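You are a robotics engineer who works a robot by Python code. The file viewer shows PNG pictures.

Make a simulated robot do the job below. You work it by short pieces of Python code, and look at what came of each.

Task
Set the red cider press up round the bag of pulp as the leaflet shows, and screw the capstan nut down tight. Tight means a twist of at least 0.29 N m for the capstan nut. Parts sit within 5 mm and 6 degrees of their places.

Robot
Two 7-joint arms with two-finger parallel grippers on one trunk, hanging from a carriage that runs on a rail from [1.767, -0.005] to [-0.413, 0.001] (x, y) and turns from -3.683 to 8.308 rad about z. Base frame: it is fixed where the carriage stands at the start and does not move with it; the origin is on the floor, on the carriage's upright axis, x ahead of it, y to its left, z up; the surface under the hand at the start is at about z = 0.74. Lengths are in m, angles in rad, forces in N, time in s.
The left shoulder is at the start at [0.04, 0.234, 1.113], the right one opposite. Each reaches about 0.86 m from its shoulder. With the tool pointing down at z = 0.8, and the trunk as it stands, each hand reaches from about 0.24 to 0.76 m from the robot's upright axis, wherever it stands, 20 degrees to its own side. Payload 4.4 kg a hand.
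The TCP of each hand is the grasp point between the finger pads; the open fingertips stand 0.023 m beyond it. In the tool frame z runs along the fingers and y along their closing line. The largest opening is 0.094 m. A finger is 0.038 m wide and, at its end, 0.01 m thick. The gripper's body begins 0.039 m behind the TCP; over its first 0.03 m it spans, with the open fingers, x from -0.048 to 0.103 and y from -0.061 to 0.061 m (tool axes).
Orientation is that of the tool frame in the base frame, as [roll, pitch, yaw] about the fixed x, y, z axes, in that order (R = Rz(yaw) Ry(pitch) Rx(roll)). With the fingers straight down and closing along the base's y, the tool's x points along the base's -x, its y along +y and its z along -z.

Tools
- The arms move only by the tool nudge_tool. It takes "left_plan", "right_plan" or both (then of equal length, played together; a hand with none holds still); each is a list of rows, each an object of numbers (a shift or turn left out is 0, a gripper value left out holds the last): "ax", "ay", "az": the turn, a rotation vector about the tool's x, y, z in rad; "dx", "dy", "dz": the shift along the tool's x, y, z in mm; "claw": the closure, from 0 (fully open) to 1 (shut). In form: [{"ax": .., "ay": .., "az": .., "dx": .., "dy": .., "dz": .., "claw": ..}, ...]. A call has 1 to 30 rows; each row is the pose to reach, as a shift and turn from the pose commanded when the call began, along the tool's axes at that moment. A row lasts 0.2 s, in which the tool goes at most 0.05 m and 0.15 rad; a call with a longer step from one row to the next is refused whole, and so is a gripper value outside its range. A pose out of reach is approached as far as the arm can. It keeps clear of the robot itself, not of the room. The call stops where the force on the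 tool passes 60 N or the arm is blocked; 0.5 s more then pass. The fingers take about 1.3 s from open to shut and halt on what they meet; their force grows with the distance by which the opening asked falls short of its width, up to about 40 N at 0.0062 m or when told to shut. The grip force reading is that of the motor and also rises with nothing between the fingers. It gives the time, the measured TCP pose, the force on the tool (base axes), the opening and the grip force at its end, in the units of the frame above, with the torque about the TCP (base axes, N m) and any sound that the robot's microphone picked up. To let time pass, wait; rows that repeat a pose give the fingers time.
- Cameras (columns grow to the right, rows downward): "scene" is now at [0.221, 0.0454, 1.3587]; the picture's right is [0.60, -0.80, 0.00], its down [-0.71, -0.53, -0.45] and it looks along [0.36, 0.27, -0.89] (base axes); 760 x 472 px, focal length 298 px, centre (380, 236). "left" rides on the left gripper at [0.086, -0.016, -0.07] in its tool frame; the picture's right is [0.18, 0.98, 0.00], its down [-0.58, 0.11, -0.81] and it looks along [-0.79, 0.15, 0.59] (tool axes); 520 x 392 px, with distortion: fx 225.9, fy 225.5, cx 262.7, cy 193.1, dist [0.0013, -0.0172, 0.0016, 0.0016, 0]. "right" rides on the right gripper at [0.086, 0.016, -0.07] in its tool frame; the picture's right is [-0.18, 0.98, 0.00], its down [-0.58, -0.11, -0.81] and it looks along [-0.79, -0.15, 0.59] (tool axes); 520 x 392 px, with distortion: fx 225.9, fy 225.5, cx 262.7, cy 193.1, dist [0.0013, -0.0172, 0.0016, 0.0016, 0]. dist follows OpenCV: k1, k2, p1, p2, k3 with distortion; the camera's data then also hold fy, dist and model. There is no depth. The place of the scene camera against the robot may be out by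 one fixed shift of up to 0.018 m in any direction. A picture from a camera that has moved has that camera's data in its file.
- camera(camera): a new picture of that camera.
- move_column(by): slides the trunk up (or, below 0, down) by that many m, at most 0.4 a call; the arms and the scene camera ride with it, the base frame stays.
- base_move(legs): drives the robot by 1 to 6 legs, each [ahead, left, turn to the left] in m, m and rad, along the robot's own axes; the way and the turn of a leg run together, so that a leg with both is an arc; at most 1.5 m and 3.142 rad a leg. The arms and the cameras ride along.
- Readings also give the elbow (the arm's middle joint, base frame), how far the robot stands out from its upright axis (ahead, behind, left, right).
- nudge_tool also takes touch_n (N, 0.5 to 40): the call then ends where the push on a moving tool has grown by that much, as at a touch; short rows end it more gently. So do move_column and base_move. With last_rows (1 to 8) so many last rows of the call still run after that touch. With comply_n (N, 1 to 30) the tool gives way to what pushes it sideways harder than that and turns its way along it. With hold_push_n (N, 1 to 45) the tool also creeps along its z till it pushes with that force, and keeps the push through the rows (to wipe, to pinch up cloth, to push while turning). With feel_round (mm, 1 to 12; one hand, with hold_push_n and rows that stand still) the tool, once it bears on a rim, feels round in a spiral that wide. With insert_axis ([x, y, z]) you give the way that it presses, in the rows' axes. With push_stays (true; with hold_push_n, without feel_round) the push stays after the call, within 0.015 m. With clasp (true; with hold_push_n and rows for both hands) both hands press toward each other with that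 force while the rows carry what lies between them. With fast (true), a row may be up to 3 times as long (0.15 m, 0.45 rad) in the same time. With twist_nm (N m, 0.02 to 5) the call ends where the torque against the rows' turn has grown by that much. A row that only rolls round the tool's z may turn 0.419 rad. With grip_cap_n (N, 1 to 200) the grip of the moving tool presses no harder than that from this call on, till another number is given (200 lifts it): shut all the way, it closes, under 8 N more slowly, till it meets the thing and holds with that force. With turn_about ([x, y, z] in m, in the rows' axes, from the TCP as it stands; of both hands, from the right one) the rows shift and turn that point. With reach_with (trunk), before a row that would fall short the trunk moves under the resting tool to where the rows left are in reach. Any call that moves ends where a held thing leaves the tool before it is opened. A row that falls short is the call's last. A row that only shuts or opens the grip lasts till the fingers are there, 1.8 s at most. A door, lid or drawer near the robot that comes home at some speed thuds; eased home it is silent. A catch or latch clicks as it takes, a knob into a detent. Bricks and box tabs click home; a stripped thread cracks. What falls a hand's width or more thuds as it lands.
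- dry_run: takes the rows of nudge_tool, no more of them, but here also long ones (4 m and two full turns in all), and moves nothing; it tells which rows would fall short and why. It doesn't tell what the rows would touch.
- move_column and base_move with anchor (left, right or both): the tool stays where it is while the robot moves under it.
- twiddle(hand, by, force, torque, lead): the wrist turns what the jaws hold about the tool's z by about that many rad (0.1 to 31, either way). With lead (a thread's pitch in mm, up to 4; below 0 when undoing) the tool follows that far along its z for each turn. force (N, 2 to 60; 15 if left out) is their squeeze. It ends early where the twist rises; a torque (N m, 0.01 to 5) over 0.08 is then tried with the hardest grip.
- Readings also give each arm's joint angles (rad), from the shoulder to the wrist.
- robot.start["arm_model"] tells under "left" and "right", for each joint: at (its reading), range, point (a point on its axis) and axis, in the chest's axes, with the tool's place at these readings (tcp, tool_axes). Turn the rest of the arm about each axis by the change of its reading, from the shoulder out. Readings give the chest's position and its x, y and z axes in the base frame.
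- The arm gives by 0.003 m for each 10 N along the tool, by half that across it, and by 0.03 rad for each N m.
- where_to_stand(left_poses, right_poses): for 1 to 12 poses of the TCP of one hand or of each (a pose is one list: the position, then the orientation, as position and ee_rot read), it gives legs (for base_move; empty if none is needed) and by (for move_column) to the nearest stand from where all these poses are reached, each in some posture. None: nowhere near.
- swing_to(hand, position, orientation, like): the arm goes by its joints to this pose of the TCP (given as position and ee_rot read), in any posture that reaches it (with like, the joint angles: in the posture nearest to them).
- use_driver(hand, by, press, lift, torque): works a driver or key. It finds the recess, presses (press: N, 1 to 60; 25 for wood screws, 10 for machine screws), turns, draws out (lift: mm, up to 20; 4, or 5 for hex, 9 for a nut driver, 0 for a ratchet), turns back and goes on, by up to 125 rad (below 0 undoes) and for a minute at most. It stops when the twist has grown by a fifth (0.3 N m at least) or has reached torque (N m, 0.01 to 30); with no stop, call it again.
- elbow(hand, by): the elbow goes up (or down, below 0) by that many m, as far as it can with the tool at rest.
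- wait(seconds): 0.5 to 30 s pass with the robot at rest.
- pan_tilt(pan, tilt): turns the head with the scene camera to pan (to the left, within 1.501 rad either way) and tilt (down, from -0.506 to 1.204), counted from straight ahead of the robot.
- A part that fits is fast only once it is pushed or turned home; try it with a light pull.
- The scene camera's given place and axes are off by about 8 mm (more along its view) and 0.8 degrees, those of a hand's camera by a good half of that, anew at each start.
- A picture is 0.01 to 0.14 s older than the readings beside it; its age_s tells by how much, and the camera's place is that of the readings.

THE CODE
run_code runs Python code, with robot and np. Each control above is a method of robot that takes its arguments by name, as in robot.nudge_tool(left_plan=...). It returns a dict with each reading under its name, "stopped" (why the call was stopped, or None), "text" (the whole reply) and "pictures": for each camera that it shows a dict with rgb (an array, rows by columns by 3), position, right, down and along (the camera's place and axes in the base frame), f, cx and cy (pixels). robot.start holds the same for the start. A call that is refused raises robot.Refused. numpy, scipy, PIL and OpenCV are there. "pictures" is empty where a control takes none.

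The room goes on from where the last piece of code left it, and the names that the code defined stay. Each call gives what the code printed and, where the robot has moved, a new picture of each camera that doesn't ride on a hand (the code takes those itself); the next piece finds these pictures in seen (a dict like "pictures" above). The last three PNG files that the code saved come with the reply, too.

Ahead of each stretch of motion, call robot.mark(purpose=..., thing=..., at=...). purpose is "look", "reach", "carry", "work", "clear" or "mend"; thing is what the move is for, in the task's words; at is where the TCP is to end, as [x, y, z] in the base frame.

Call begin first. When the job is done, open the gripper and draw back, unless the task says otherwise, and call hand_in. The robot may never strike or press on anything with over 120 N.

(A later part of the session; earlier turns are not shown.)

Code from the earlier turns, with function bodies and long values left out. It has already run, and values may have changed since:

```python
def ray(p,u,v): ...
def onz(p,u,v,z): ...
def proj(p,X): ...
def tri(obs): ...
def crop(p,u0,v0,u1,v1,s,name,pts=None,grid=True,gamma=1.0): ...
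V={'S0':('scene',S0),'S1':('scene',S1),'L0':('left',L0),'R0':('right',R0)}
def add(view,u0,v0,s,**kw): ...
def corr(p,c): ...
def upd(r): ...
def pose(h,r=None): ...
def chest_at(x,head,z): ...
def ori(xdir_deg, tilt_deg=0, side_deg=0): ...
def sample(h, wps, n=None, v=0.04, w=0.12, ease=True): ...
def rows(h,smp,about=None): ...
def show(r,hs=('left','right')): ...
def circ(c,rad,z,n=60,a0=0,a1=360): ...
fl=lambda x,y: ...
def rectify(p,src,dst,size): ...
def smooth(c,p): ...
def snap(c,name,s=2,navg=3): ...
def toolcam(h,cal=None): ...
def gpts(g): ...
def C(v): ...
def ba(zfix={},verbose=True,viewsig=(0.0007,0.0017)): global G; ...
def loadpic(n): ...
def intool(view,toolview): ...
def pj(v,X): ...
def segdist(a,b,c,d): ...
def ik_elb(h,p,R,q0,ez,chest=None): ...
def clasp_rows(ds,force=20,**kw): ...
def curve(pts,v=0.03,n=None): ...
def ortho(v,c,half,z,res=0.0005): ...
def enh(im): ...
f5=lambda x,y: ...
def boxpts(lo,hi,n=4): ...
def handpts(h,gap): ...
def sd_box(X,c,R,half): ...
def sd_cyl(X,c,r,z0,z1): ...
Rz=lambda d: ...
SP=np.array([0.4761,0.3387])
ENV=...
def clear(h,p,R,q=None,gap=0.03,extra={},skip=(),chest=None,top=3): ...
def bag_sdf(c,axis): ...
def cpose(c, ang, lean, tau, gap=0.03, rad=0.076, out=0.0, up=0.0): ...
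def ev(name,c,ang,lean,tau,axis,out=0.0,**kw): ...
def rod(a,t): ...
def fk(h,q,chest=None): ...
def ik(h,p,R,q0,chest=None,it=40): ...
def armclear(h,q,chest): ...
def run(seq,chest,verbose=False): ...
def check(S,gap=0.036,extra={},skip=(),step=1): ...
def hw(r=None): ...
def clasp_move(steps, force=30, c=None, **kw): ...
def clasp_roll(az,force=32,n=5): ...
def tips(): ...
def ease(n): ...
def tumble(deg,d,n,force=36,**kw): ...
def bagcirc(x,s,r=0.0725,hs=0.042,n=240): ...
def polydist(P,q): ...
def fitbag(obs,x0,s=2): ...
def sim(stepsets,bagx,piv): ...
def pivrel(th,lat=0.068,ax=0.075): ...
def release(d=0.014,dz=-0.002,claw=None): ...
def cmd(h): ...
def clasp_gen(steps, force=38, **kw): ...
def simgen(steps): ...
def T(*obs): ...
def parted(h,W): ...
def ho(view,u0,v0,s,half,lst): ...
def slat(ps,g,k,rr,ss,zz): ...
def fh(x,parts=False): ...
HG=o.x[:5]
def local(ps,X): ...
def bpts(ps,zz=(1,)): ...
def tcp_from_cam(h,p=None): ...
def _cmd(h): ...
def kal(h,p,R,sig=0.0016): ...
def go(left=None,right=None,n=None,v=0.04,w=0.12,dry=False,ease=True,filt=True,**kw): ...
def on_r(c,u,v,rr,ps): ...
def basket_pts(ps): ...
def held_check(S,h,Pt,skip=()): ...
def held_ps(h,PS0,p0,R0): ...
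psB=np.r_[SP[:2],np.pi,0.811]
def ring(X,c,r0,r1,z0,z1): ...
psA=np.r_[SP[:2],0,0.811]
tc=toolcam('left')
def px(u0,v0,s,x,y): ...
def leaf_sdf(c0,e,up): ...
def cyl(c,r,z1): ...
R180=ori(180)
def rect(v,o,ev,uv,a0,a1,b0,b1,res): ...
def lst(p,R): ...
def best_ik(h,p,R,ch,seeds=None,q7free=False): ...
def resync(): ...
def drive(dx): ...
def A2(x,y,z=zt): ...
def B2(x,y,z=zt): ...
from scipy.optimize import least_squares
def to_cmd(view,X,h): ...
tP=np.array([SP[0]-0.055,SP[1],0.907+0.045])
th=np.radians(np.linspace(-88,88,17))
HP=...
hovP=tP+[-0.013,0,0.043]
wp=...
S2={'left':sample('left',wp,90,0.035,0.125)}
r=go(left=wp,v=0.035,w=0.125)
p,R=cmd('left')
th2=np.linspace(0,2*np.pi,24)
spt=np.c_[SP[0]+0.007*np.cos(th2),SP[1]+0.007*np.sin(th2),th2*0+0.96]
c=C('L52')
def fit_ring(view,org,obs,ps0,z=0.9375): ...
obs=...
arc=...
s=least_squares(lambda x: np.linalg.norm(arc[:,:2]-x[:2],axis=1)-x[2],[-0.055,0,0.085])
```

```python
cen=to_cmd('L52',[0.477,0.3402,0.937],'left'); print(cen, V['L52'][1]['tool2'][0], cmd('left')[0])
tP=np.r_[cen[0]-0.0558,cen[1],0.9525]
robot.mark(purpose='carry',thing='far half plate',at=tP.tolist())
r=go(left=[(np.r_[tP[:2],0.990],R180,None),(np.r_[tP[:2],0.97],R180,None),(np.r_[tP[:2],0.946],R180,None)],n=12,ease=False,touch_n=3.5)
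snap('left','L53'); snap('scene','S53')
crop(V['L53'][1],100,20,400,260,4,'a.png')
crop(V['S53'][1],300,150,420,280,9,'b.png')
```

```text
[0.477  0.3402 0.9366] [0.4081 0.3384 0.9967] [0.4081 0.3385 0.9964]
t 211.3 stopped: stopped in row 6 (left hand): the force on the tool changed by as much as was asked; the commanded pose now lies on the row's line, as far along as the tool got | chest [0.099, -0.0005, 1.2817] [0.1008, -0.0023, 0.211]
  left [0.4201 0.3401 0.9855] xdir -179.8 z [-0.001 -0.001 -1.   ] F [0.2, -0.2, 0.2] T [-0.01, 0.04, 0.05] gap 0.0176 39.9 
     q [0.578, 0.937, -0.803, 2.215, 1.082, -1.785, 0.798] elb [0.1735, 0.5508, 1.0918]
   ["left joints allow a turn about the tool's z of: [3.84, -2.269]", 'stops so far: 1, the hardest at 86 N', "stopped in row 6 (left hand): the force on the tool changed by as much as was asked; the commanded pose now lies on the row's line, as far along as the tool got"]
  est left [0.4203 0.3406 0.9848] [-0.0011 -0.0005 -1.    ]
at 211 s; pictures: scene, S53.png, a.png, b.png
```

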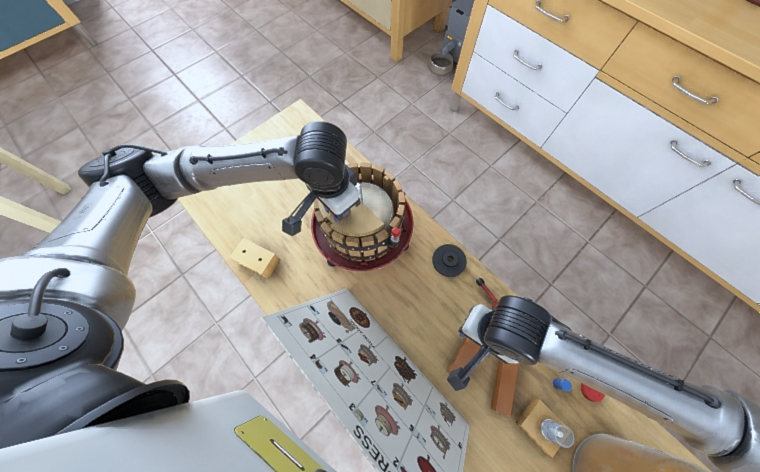

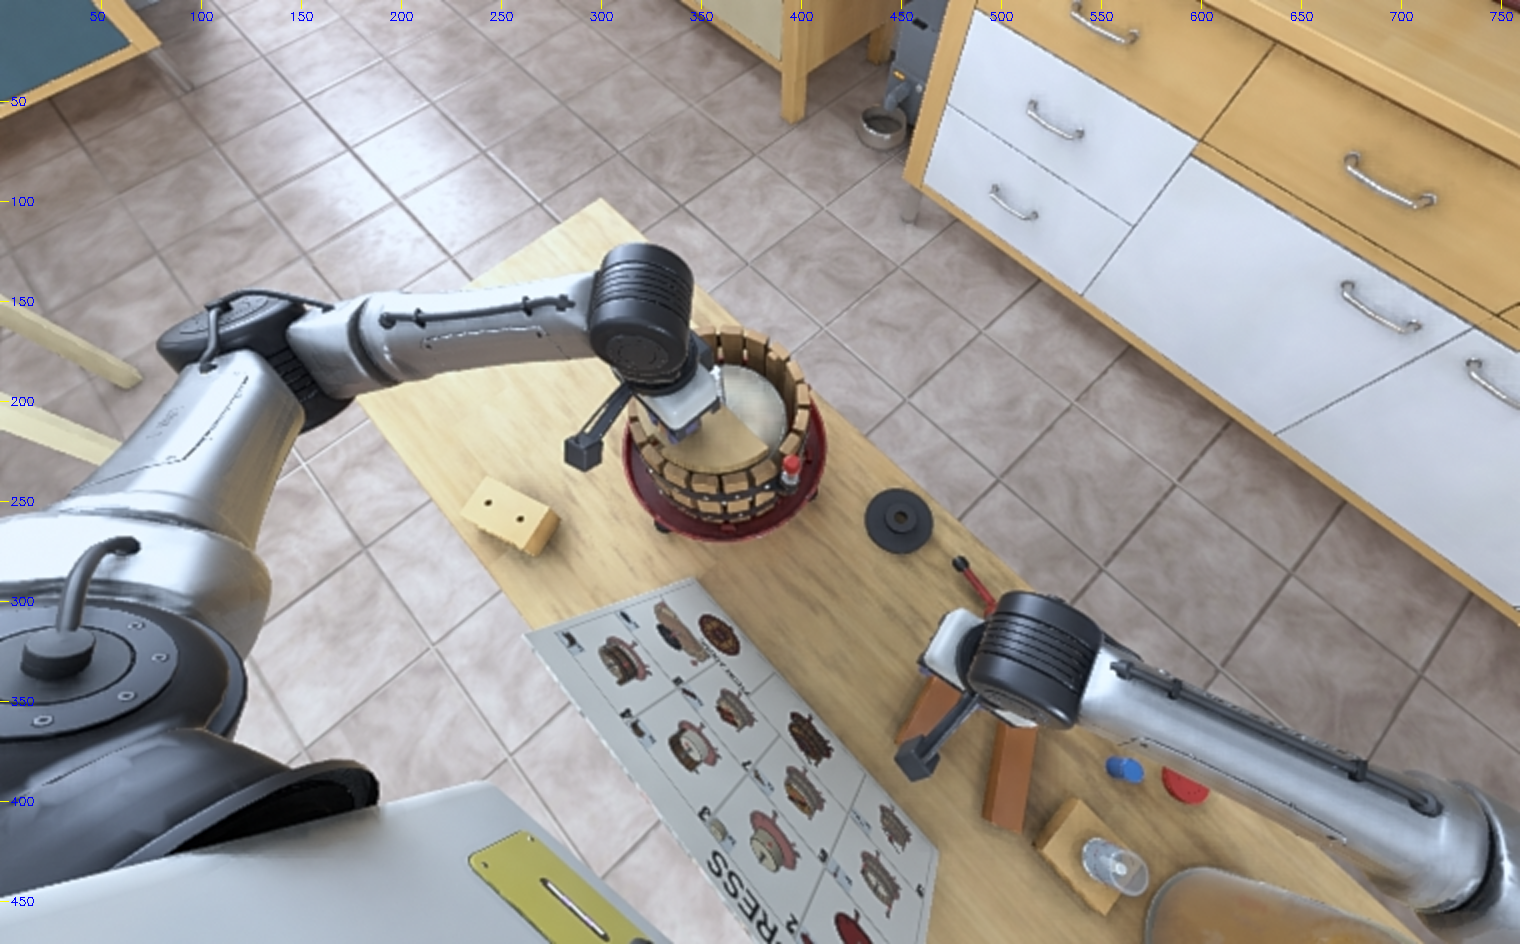

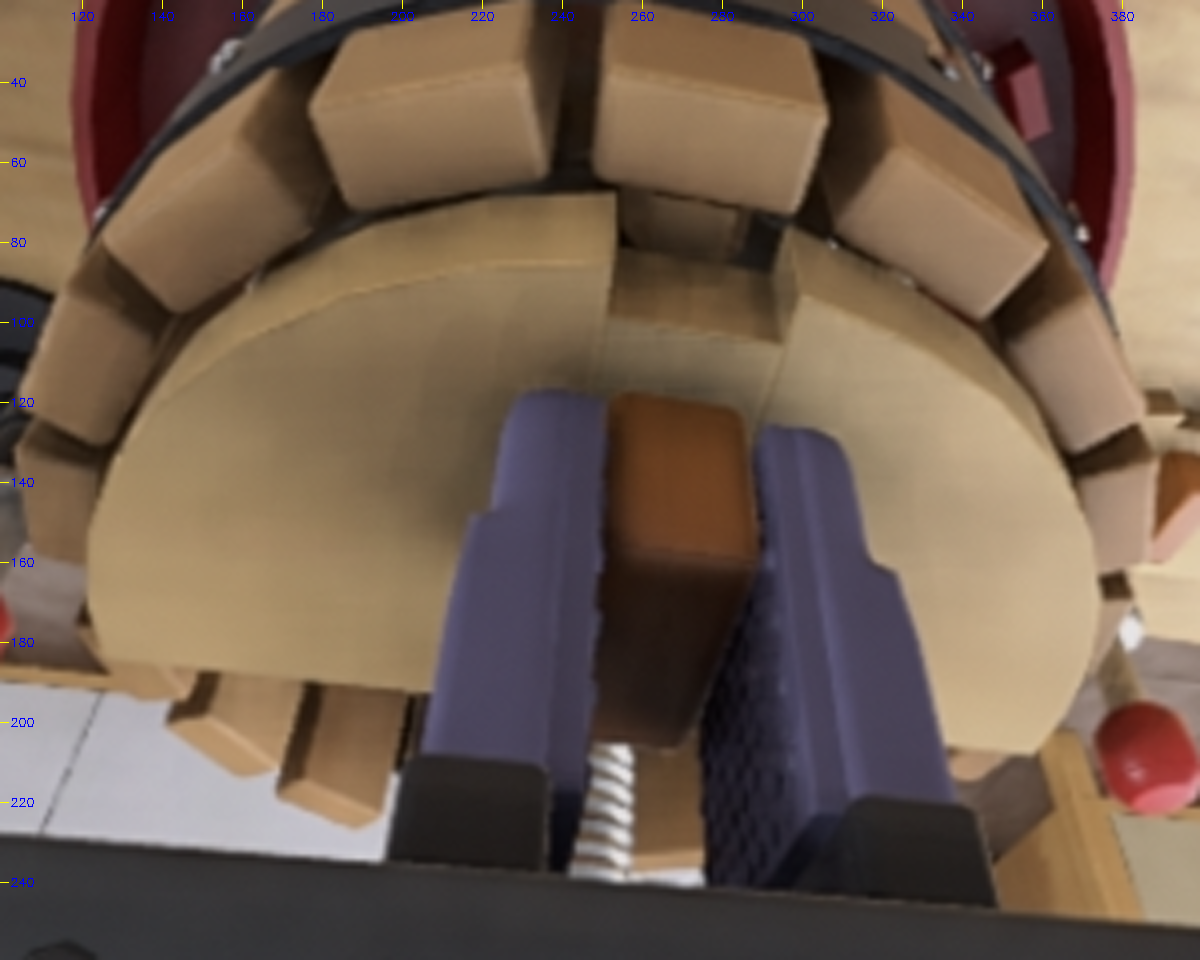

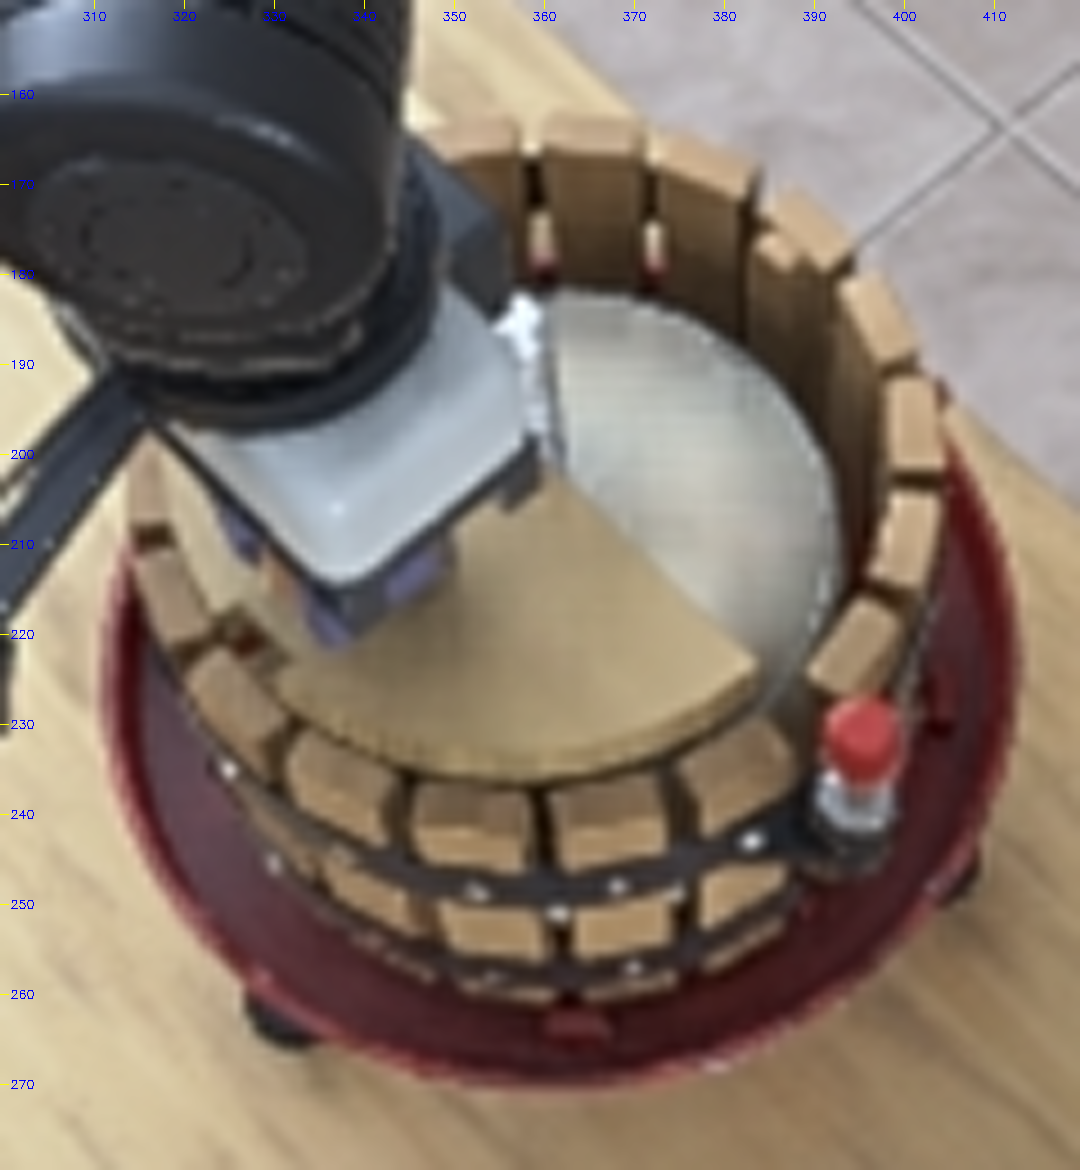

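```python
crop(V['L53'][1],235,35,315,115,13,'a.png',gamma=0.7)
zz=0.046
print('rib',[onz(tc,*px(100,20,4,*a),zz).round(4).tolist() for a in ((625,188),(748,205),(740,256),(622,236))])
print('notch bottom',[onz(tc,*px(100,20,4,*a),zz).round(4).tolist() for a in ((615,193),(789,226),(778,270),(615,247))])
print('slat inner',[onz(tc,*px(100,20,4,*a),zz).round(4).tolist() for a in ((595,178),(797,215),(548,178),(350,211),(833,228),(985,320),(312,230),(178,313),(105,446),(1075,451))])
X=np.array([onz(tc,*px(100,20,4,*a),zz) for a in ((595,178),(797,215),(548,178),(350,211),(833,228),(985,320),(312,230),(178,313),(105,446),(1075,451),(168,332),(1000,332))])
s=least_squares(lambda x: np.linalg.norm(X[:,:2]-x[:2],axis=1)-0.0885,[-0.055,0]); print('circle',s.x,np.round(s.fun*1000,1))
```

```text
rib [[0.0304, -0.0097, 0.046], [0.0312, 0.005, 0.046], [0.025, 0.0057, 0.046], [0.0247, -0.0092, 0.046]]
notch bottom [[0.0296, -0.0108, 0.046], [0.0297, 0.0106, 0.046], [0.0241, 0.0109, 0.046], [0.0232, -0.0098, 0.046]]
slat inner [[0.0309, -0.0134, 0.046], [0.0311, 0.0111, 0.046], [0.0299, -0.0187, 0.046], [0.0218, -0.0418, 0.046], [0.0304, 0.0159, 0.046], [0.0226, 0.0398, 0.046], [0.0187, -0.0465, 0.046], [0.0042, -0.0651, 0.046], [-0.0207, -0.0809, 0.046], [0.0051, 0.0635, 0.046]]
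circle [-0.0565 -0.0001] [-0.1 -0.2 -0.1  0.2 -0.1  0.1 -0.2  0.5 -0.1  0.  -0.2  0.3]
at 211 s; pictures: a.png
```

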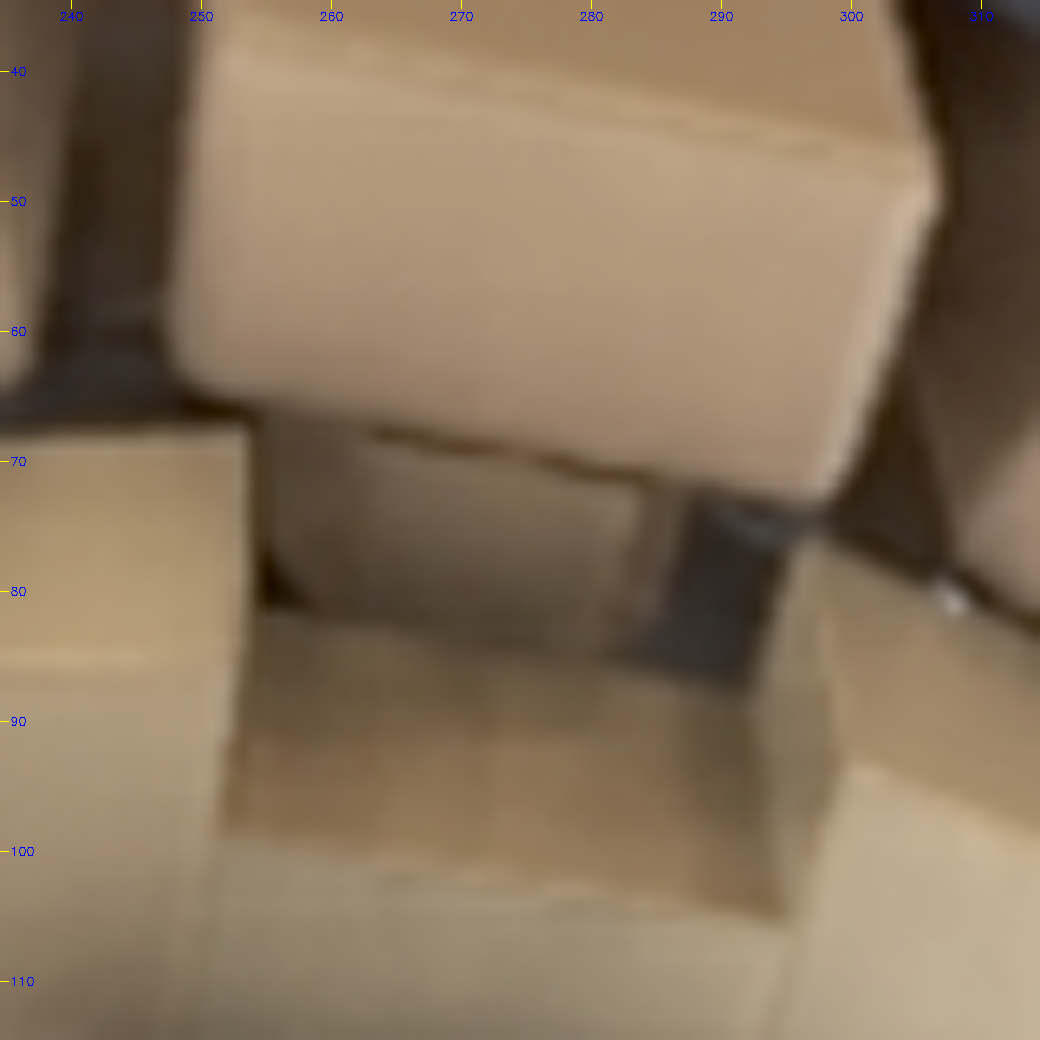

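```python
p,R=cmd('left')
q=p+R.apply([-0.002,-0.0008,0])
r=go(left=[(q+[0,0,0.0005],R180,None),(q+[0,0,-0.001],R180,None),(np.r_[q[:2],0.97],R180,None),(np.r_[q[:2],0.946],R180,None)],n=12,ease=False,touch_n=3.5)
snap('left','L54'); snap('scene','S54')
crop(V['L54'][1],100,20,400,260,4,'a.png')
crop(V['S54'][1],300,150,420,280,9,'b.png')
```

```text
t 214.3 stopped: stopped in row 12 (left hand): the force on the tool changed by as much as was asked; the commanded pose now lies on the row's line, as far along as the tool got | chest [0.099, -0.0004, 1.2816] [0.1008, -0.0023, 0.211]
  left [0.4237 0.3386 0.9572] xdir 179.6 z [-0.002  0.001 -1.   ] F [0.6, -0.2, 0.4] T [-0.01, -0.03, -0.06] gap 0.0176 39.6 
     q [0.545, 0.92, -0.834, 2.169, 1.021, -1.737, 0.763] elb [0.1752, 0.5442, 1.0832]
   ["left joints allow a turn about the tool's z of: [3.84, -2.443]", 'stops so far: 1, the hardest at 86 N', "stopped in row 12 (left hand): the force on the tool changed by as much as was asked; the commanded pose now lies on the row's line, as far along as the tool got"]
  est left [0.4237 0.339  0.9566] [-0.0016  0.0008 -1.    ]
at 214 s; pictures: scene, S54.png, a.png, b.png
```

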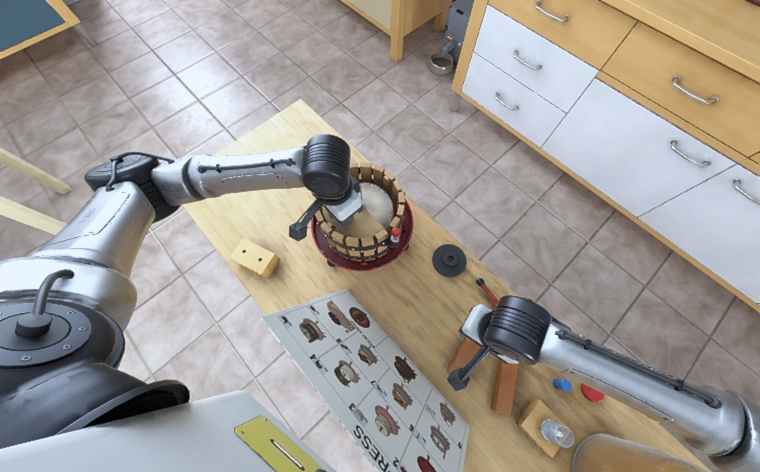

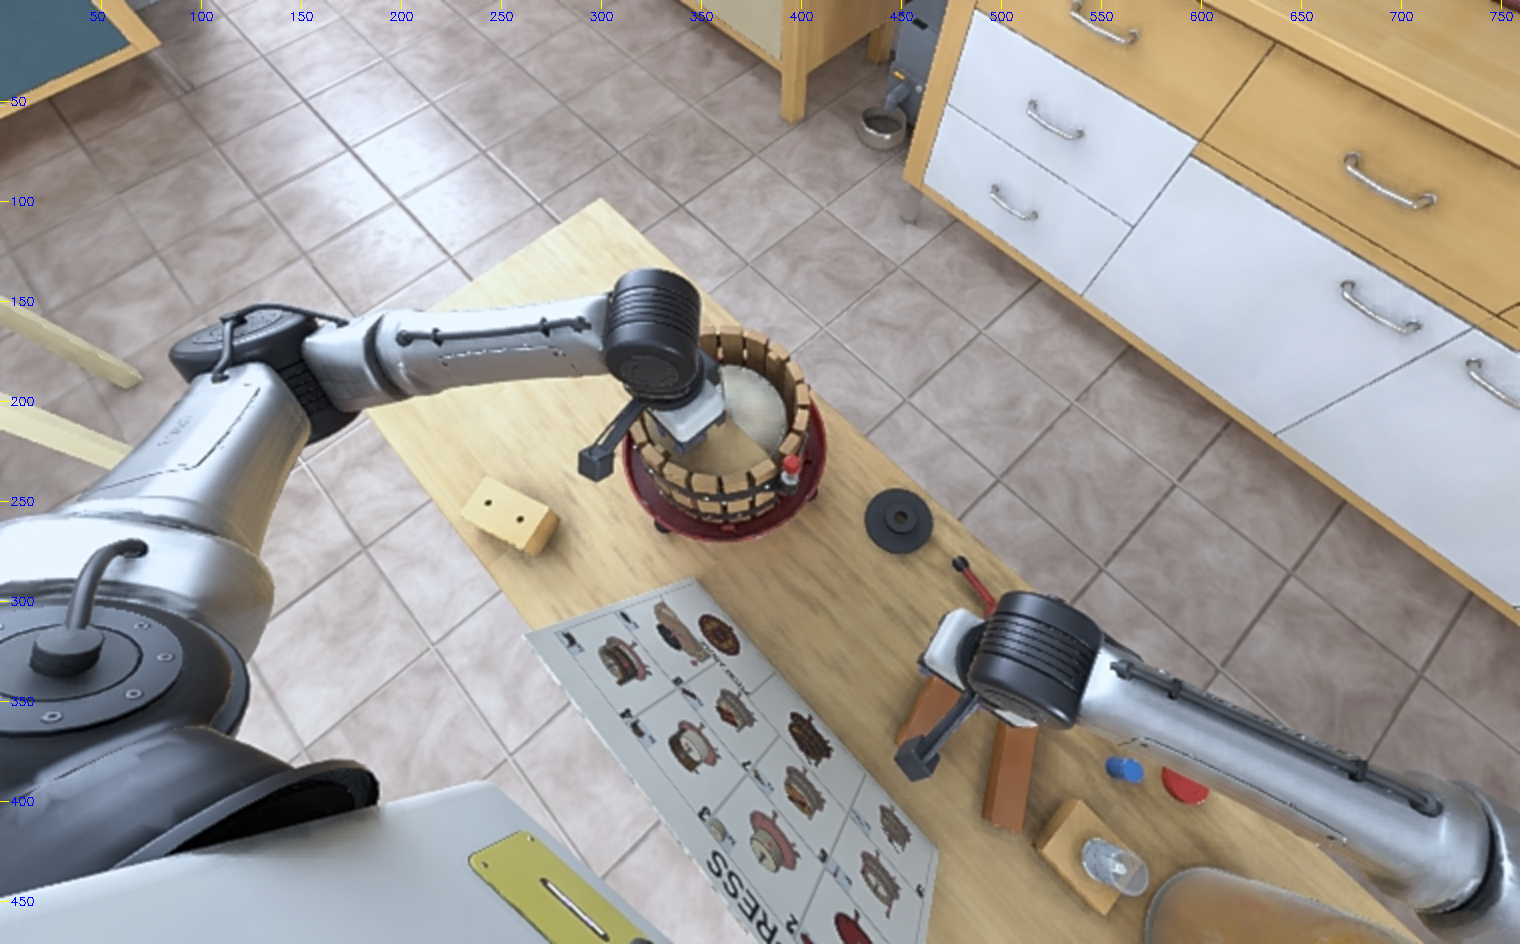

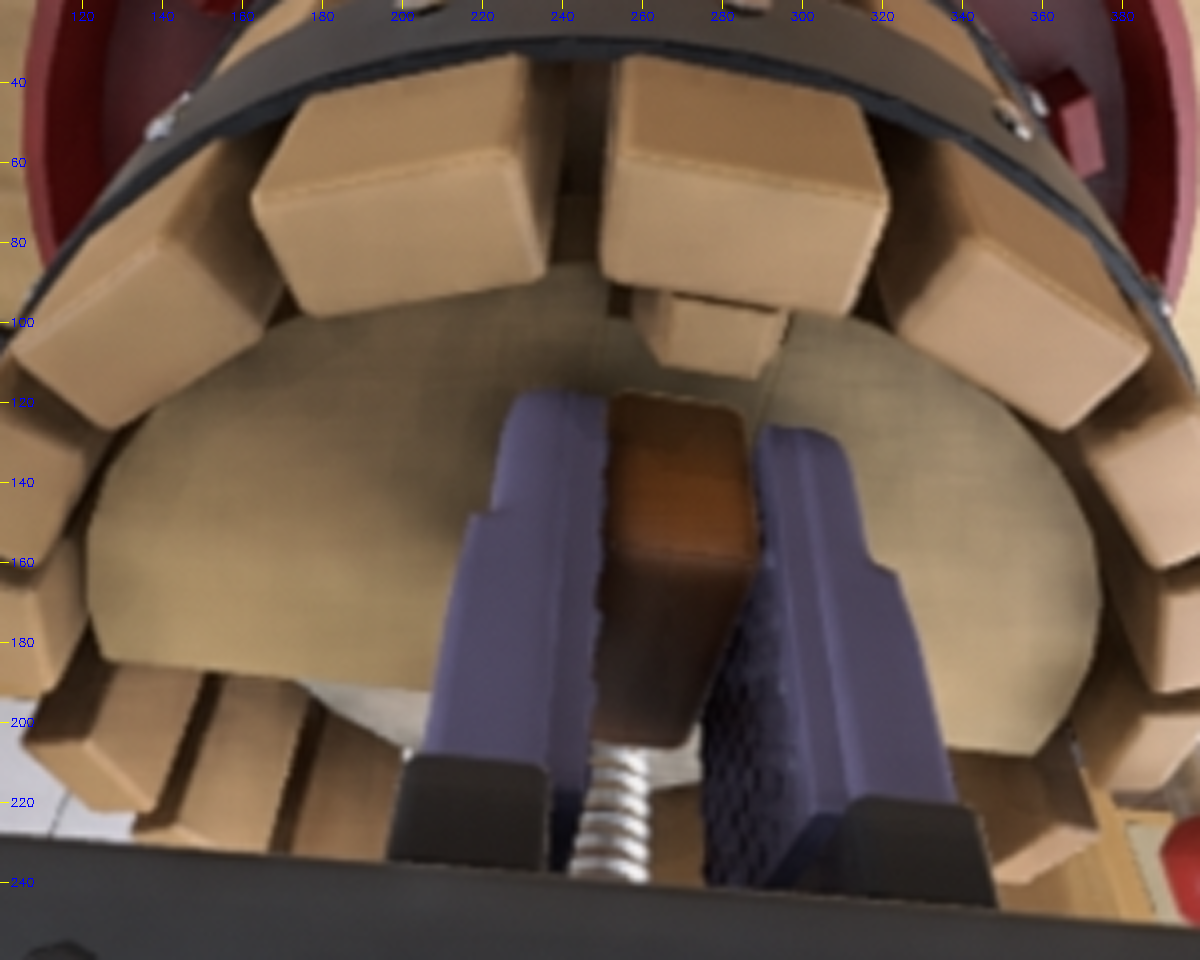

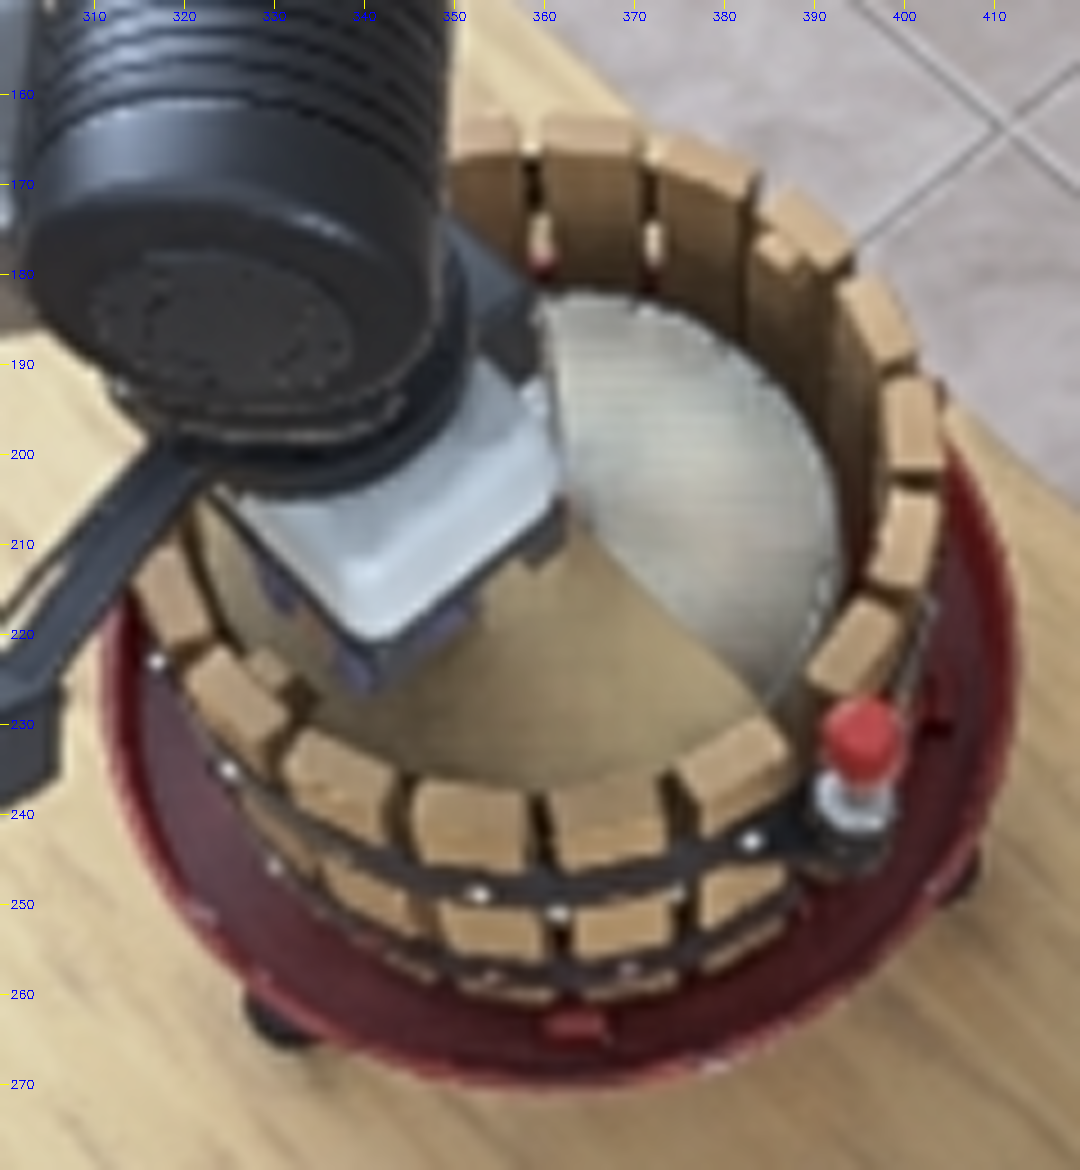

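```python
for zz in (0.017,0.018,0.019):
    X=np.array([onz(tc,*px(100,20,4,*a),zz) for a in ((603,276),(847,319),(543,279),(305,318),(900,335),(1063,432),(262,338),(108,430),(1160,568),(38,565))])
    s=least_squares(lambda x: np.linalg.norm(X[:,:2]-x[:2],axis=1)-0.0885,[-0.055,0]); print(zz,'circle',s.x,np.round(s.fun*1000,1),'slat w',np.linalg.norm(X[0]-X[1]).round(4),'pitch',np.linalg.norm(X[3]-X[5]).round(4),(X[0]+X[1])/2)
X0=np.array([onz(tc,*px(100,20,4,*a),0.046) for a in ((350,211),(985,320))]); print(np.linalg.norm(X0[0]-X0[1]))
```

```text
0.017 circle [-0.0526  0.0017] [ 0.4 -0.   0.1  0.3  0.2 -0.3 -0.1  0.2 -0.5 -0.8] slat w 0.024 pitch 0.0801 [ 0.0352 -0.0001  0.017 ]
0.018 circle [-0.053   0.0017] [ 0.3 -0.1 -0.   0.2  0.1 -0.2 -0.2  0.3 -0.1 -0.5] slat w 0.0243 pitch 0.081 [0.0347 0.0001 0.018 ]
0.019 circle [-0.0534  0.0017] [ 0.1 -0.2 -0.2  0.1  0.  -0.1 -0.2  0.4  0.3 -0.1] slat w 0.0246 pitch 0.082 [0.0341 0.0003 0.019 ]
0.08159146013657576
at 214 s; pictures: none, as the robot has not moved
```

```python
p,R=cmd('left')
q=p+R.apply([0.0028,0.0008,0])
r=go(left=[(q+[0,0,0.0003],R180,None),(q+[0,0,-0.001],R180,None)],n=3,ease=False,filt=False)
snap('left','L55')
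robot.mark(purpose='clear',thing='far half plate',at=(q+[0,0,0.05]).tolist())
r=go(left=[(cmd('left')[0],None,0.65)],n=1,ease=False)
snap('left','L56')
crop(V['L55'][1],100,20,400,260,4,'a.png'); crop(V['L56'][1],100,20,400,260,4,'b.png')
```

```text
t 215.2 stopped: None | chest [0.0991, -0.0005, 1.2817] [0.1008, -0.0023, 0.211]
  left [0.4214 0.3402 0.9551] xdir -179.9 z [-0.001 -0.001 -1.   ] F [1.4, -0.5, -0.8] T [0.01, -0.04, -0.01] gap 0.0176 40.9 
     q [0.536, 0.929, -0.831, 2.175, 1.019, -1.73, 0.771] elb [0.1707, 0.5442, 1.0831]
   ["left joints allow a turn about the tool's z of: [3.84, -2.443]", 'stops so far: 1, the hardest at 86 N']
  est left [0.4209 0.3398 0.9556] [ 0.  0. -1.]
t 216.0 stopped: None | chest [0.0989, -0.0005, 1.2817] [0.0994, -0.0035, 0.204]
  left [0.4213 0.3401 0.955 ] xdir -179.9 z [-0.001 -0.001 -1.   ] F [0.1, 0.5, -0.3] T [0.0, 0.02, 0.04] gap 0.0326 0.0 
     q [0.536, 0.927, -0.831, 2.175, 1.019, -1.731, 0.771] elb [0.1709, 0.5467, 1.0832]
   ["left joints allow a turn about the tool's z of: [3.84, -2.443]", 'stops so far: 1, the hardest at 86 N']
  est left [0.4207 0.34   0.9549] [ 0.0001 -0.0003 -1.    ]
at 216 s; pictures: scene, L56.png, a.png, b.png
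```

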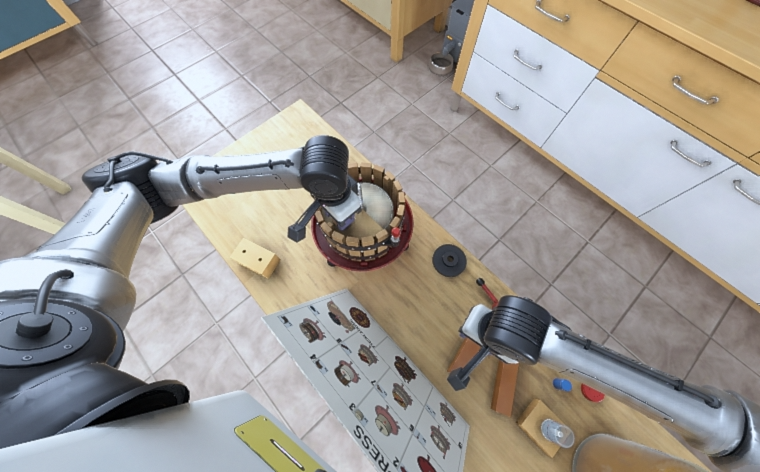

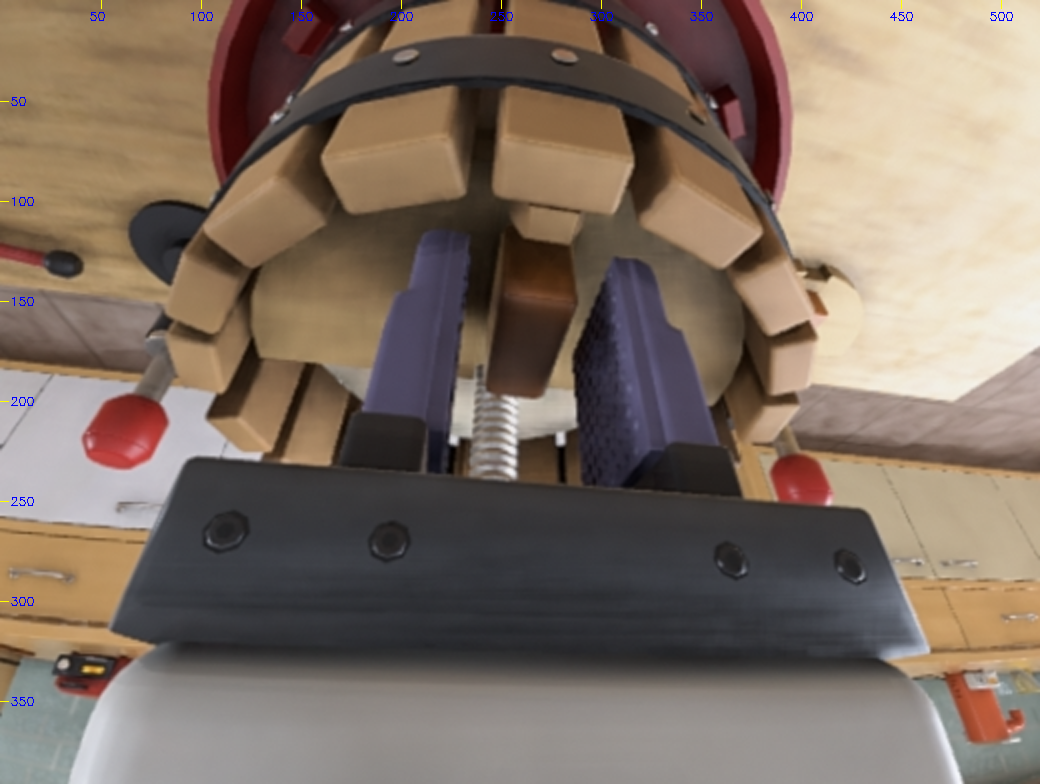

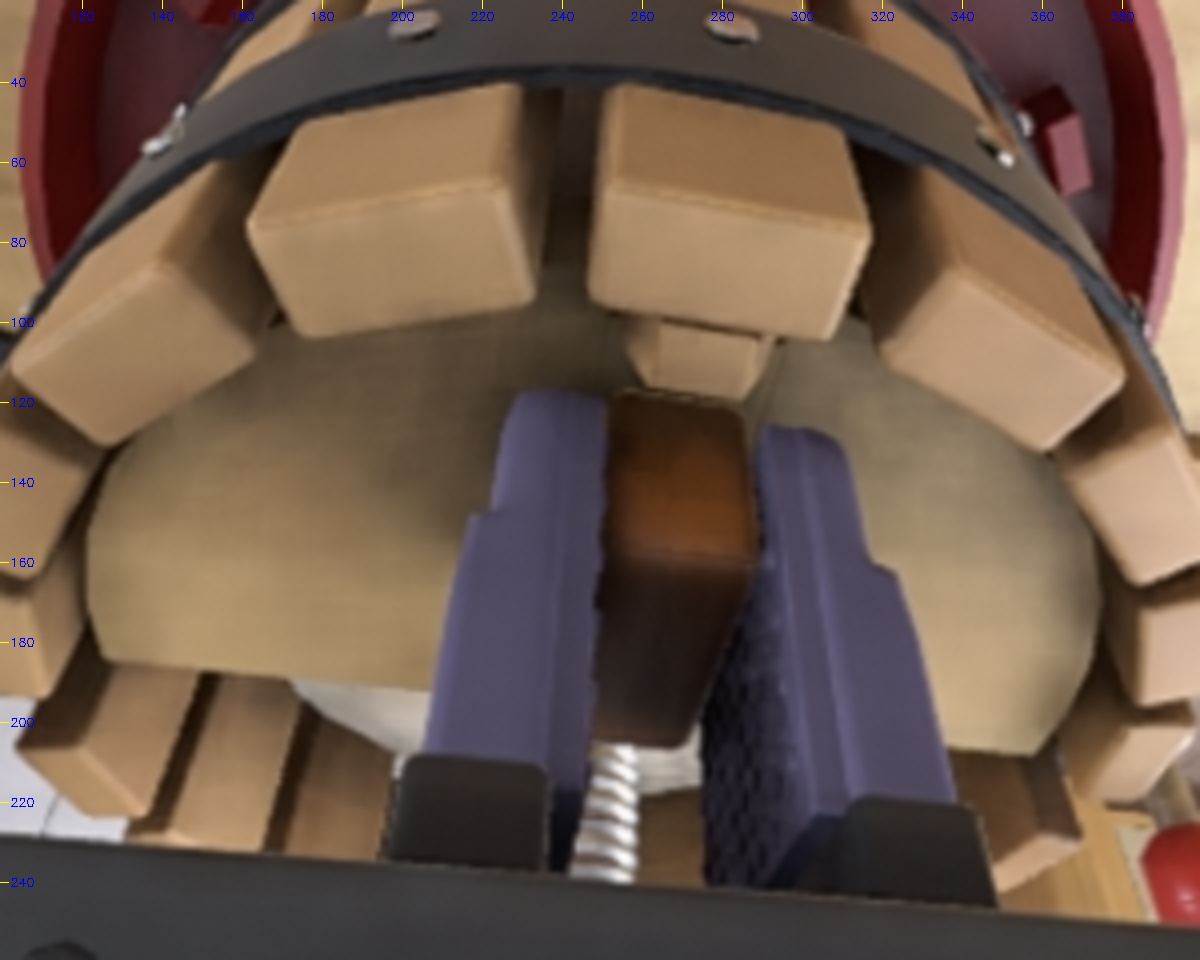

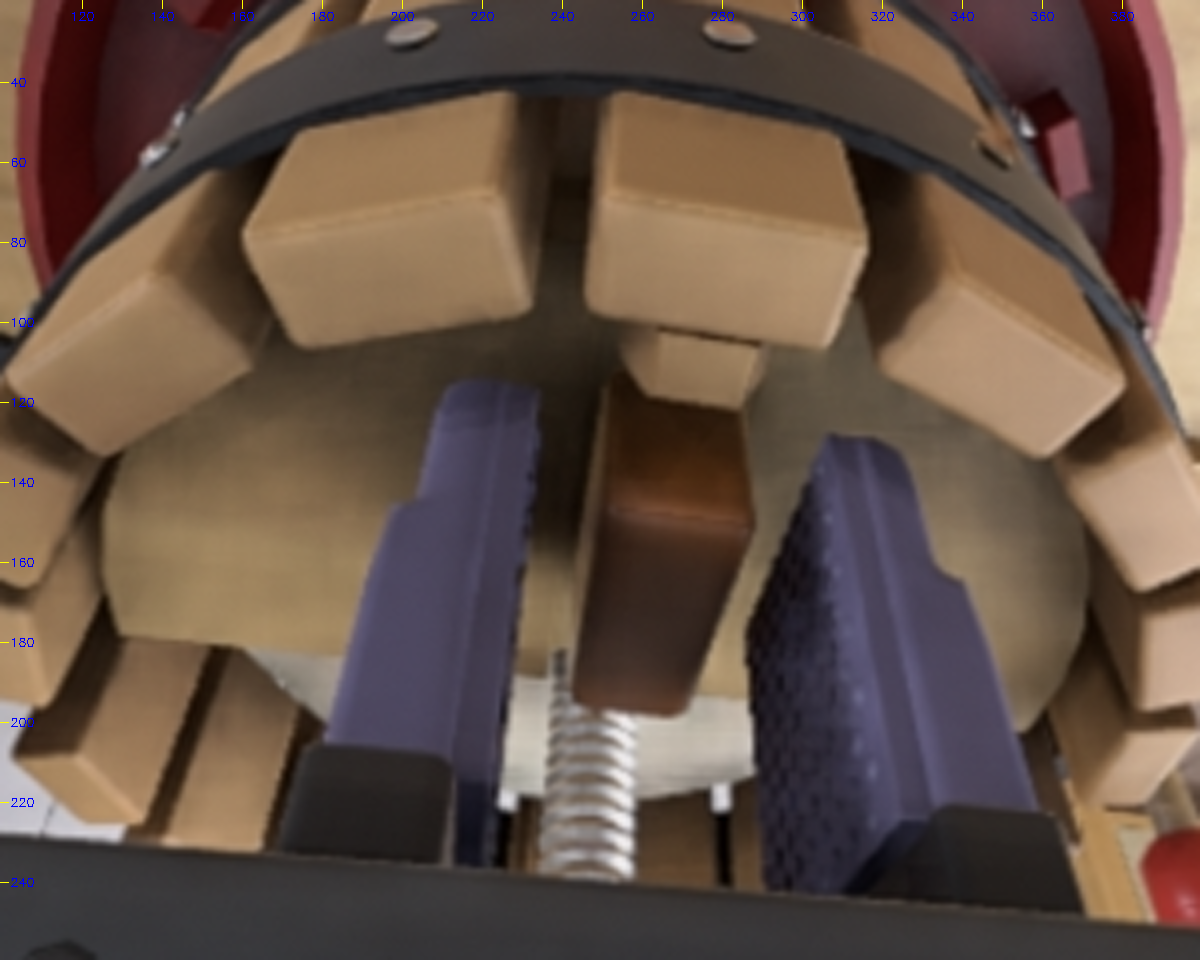

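```python
for nm,a,b,z0 in (('handle near R',(757,572),(753,523),0.007),('handle far R',(680,748),(685,717),0.007),('corner L',(103,657),(120,635),0.032),('corner R',(1032,754),(1023,729),0.032)):
    X0=onz(tc,*px(100,20,4,*a),z0); print(nm,X0.round(4),[onz(tc,*px(100,20,4,*b),z0+d).round(4).tolist() for d in (0.004,0.006,0.008)])
X=np.array([onz(tc,*px(100,20,4,*a),0.0165) for a in ((589,312),(828,349),(530,310),(297,349),(882,368),(1047,460),(250,370),(98,456),(1142,590),(33,586))])
s=least_squares(lambda x: np.linalg.norm(X[:,:2]-x[:2],axis=1)-0.0885,[-0.055,0]); print('circle',s.x,np.round(s.fun*1000,1),np.linalg.norm(X[3]-X[5]))
```

```text
handle near R [0.0094 0.0095 0.007 ] [[0.013, 0.0083, 0.011], [0.0112, 0.009, 0.013], [0.0094, 0.0096, 0.015]]
handle far R [-0.0281  0.0087  0.007 ] [[-0.0258, 0.009, 0.011], [-0.0286, 0.0097, 0.013], [-0.0314, 0.0103, 0.015]]
corner L [-0.0557 -0.0861  0.032 ] [[-0.0543, -0.0843, 0.036], [-0.057, -0.0857, 0.038], [-0.0596, -0.087, 0.04]]
corner R [-0.0551  0.0864  0.032 ] [[-0.0525, 0.0841, 0.036], [-0.0552, 0.086, 0.038], [-0.0578, 0.088, 0.04]]
circle [-0.0558  0.0005] [ 0.   0.   0.2  0.2 -0.1 -0.1 -0.2  0.5 -0.2 -0.6] 0.08104826115692537
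at 216 s; pictures: none, as the robot has not moved
```

```python
ENV.pop('pins'); ENV['pinblock']=cyl((0.217,0.477),0.065,0.79)
ENV['pulp']=lambda X: ring(X,SP,0.01,0.078,0.811,0.903)
p,R=cmd('left')
gP1=np.array([0.598-0.057,0.578,0.788])
wp=[(p+[-0.002,0,0.045],None,None),((0.43,0.43,1.015),None,None),((0.51,0.56,0.955),None,None),(gP1+[0,0,0.055],R180,None)]
S=go(left=wp,dry=True,v=0.035); check({'left':sample('left',wp,50)},gap=0.033)
robot.mark(purpose='reach',thing='near half plate',at=gP1.tolist())
r=go(left=wp,v=0.035)
snap('left','L57'); snap('scene','S57')
crop(V['L57'][1],130,5,365,165,5,'a.png',gamma=1.8)
crop(V['S57'][1],300,150,420,280,9,'b.png')
```

```text
14 every row is in reach
left min [(-0.001, 'fing', 'halfA', 0), (0.012, 'box', 'spindle', 0), (0.015, 'body', 'spindle', 0), (0.016, 'fing', 'pin1', 23), (0.024, 'rail', 'spindle', 0)] limit margin 0.19 err 0.1 q [ 0.7   0.8  -0.8   1.1   1.03 -1.38 -0.09] elb [0.2279 0.5244 1.083 ]
t 219.3 stopped: None | chest [0.0993, -0.0001, 1.2827] [0.0995, -0.0035, 0.204]
  left [0.54   0.5794 0.8444] xdir -179.9 z [-0.003 -0.003 -1.   ] F [0.0, 0.3, -1.1] T [-0.02, 0.03, 0.0] gap 0.0326 0.1 
     q [0.712, 0.812, -0.831, 1.107, 1.056, -1.368, -0.075] elb [0.2307, 0.5296, 1.0859]
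   ["left joints allow a turn about the tool's z of: [2.967, -4.189]", 'stops so far: 1, the hardest at 86 N']
  est left [0.5406 0.5792 0.8435] [-0.0015 -0.0009 -1.    ]
at 219 s; pictures: scene, S57.png, a.png, b.png
```

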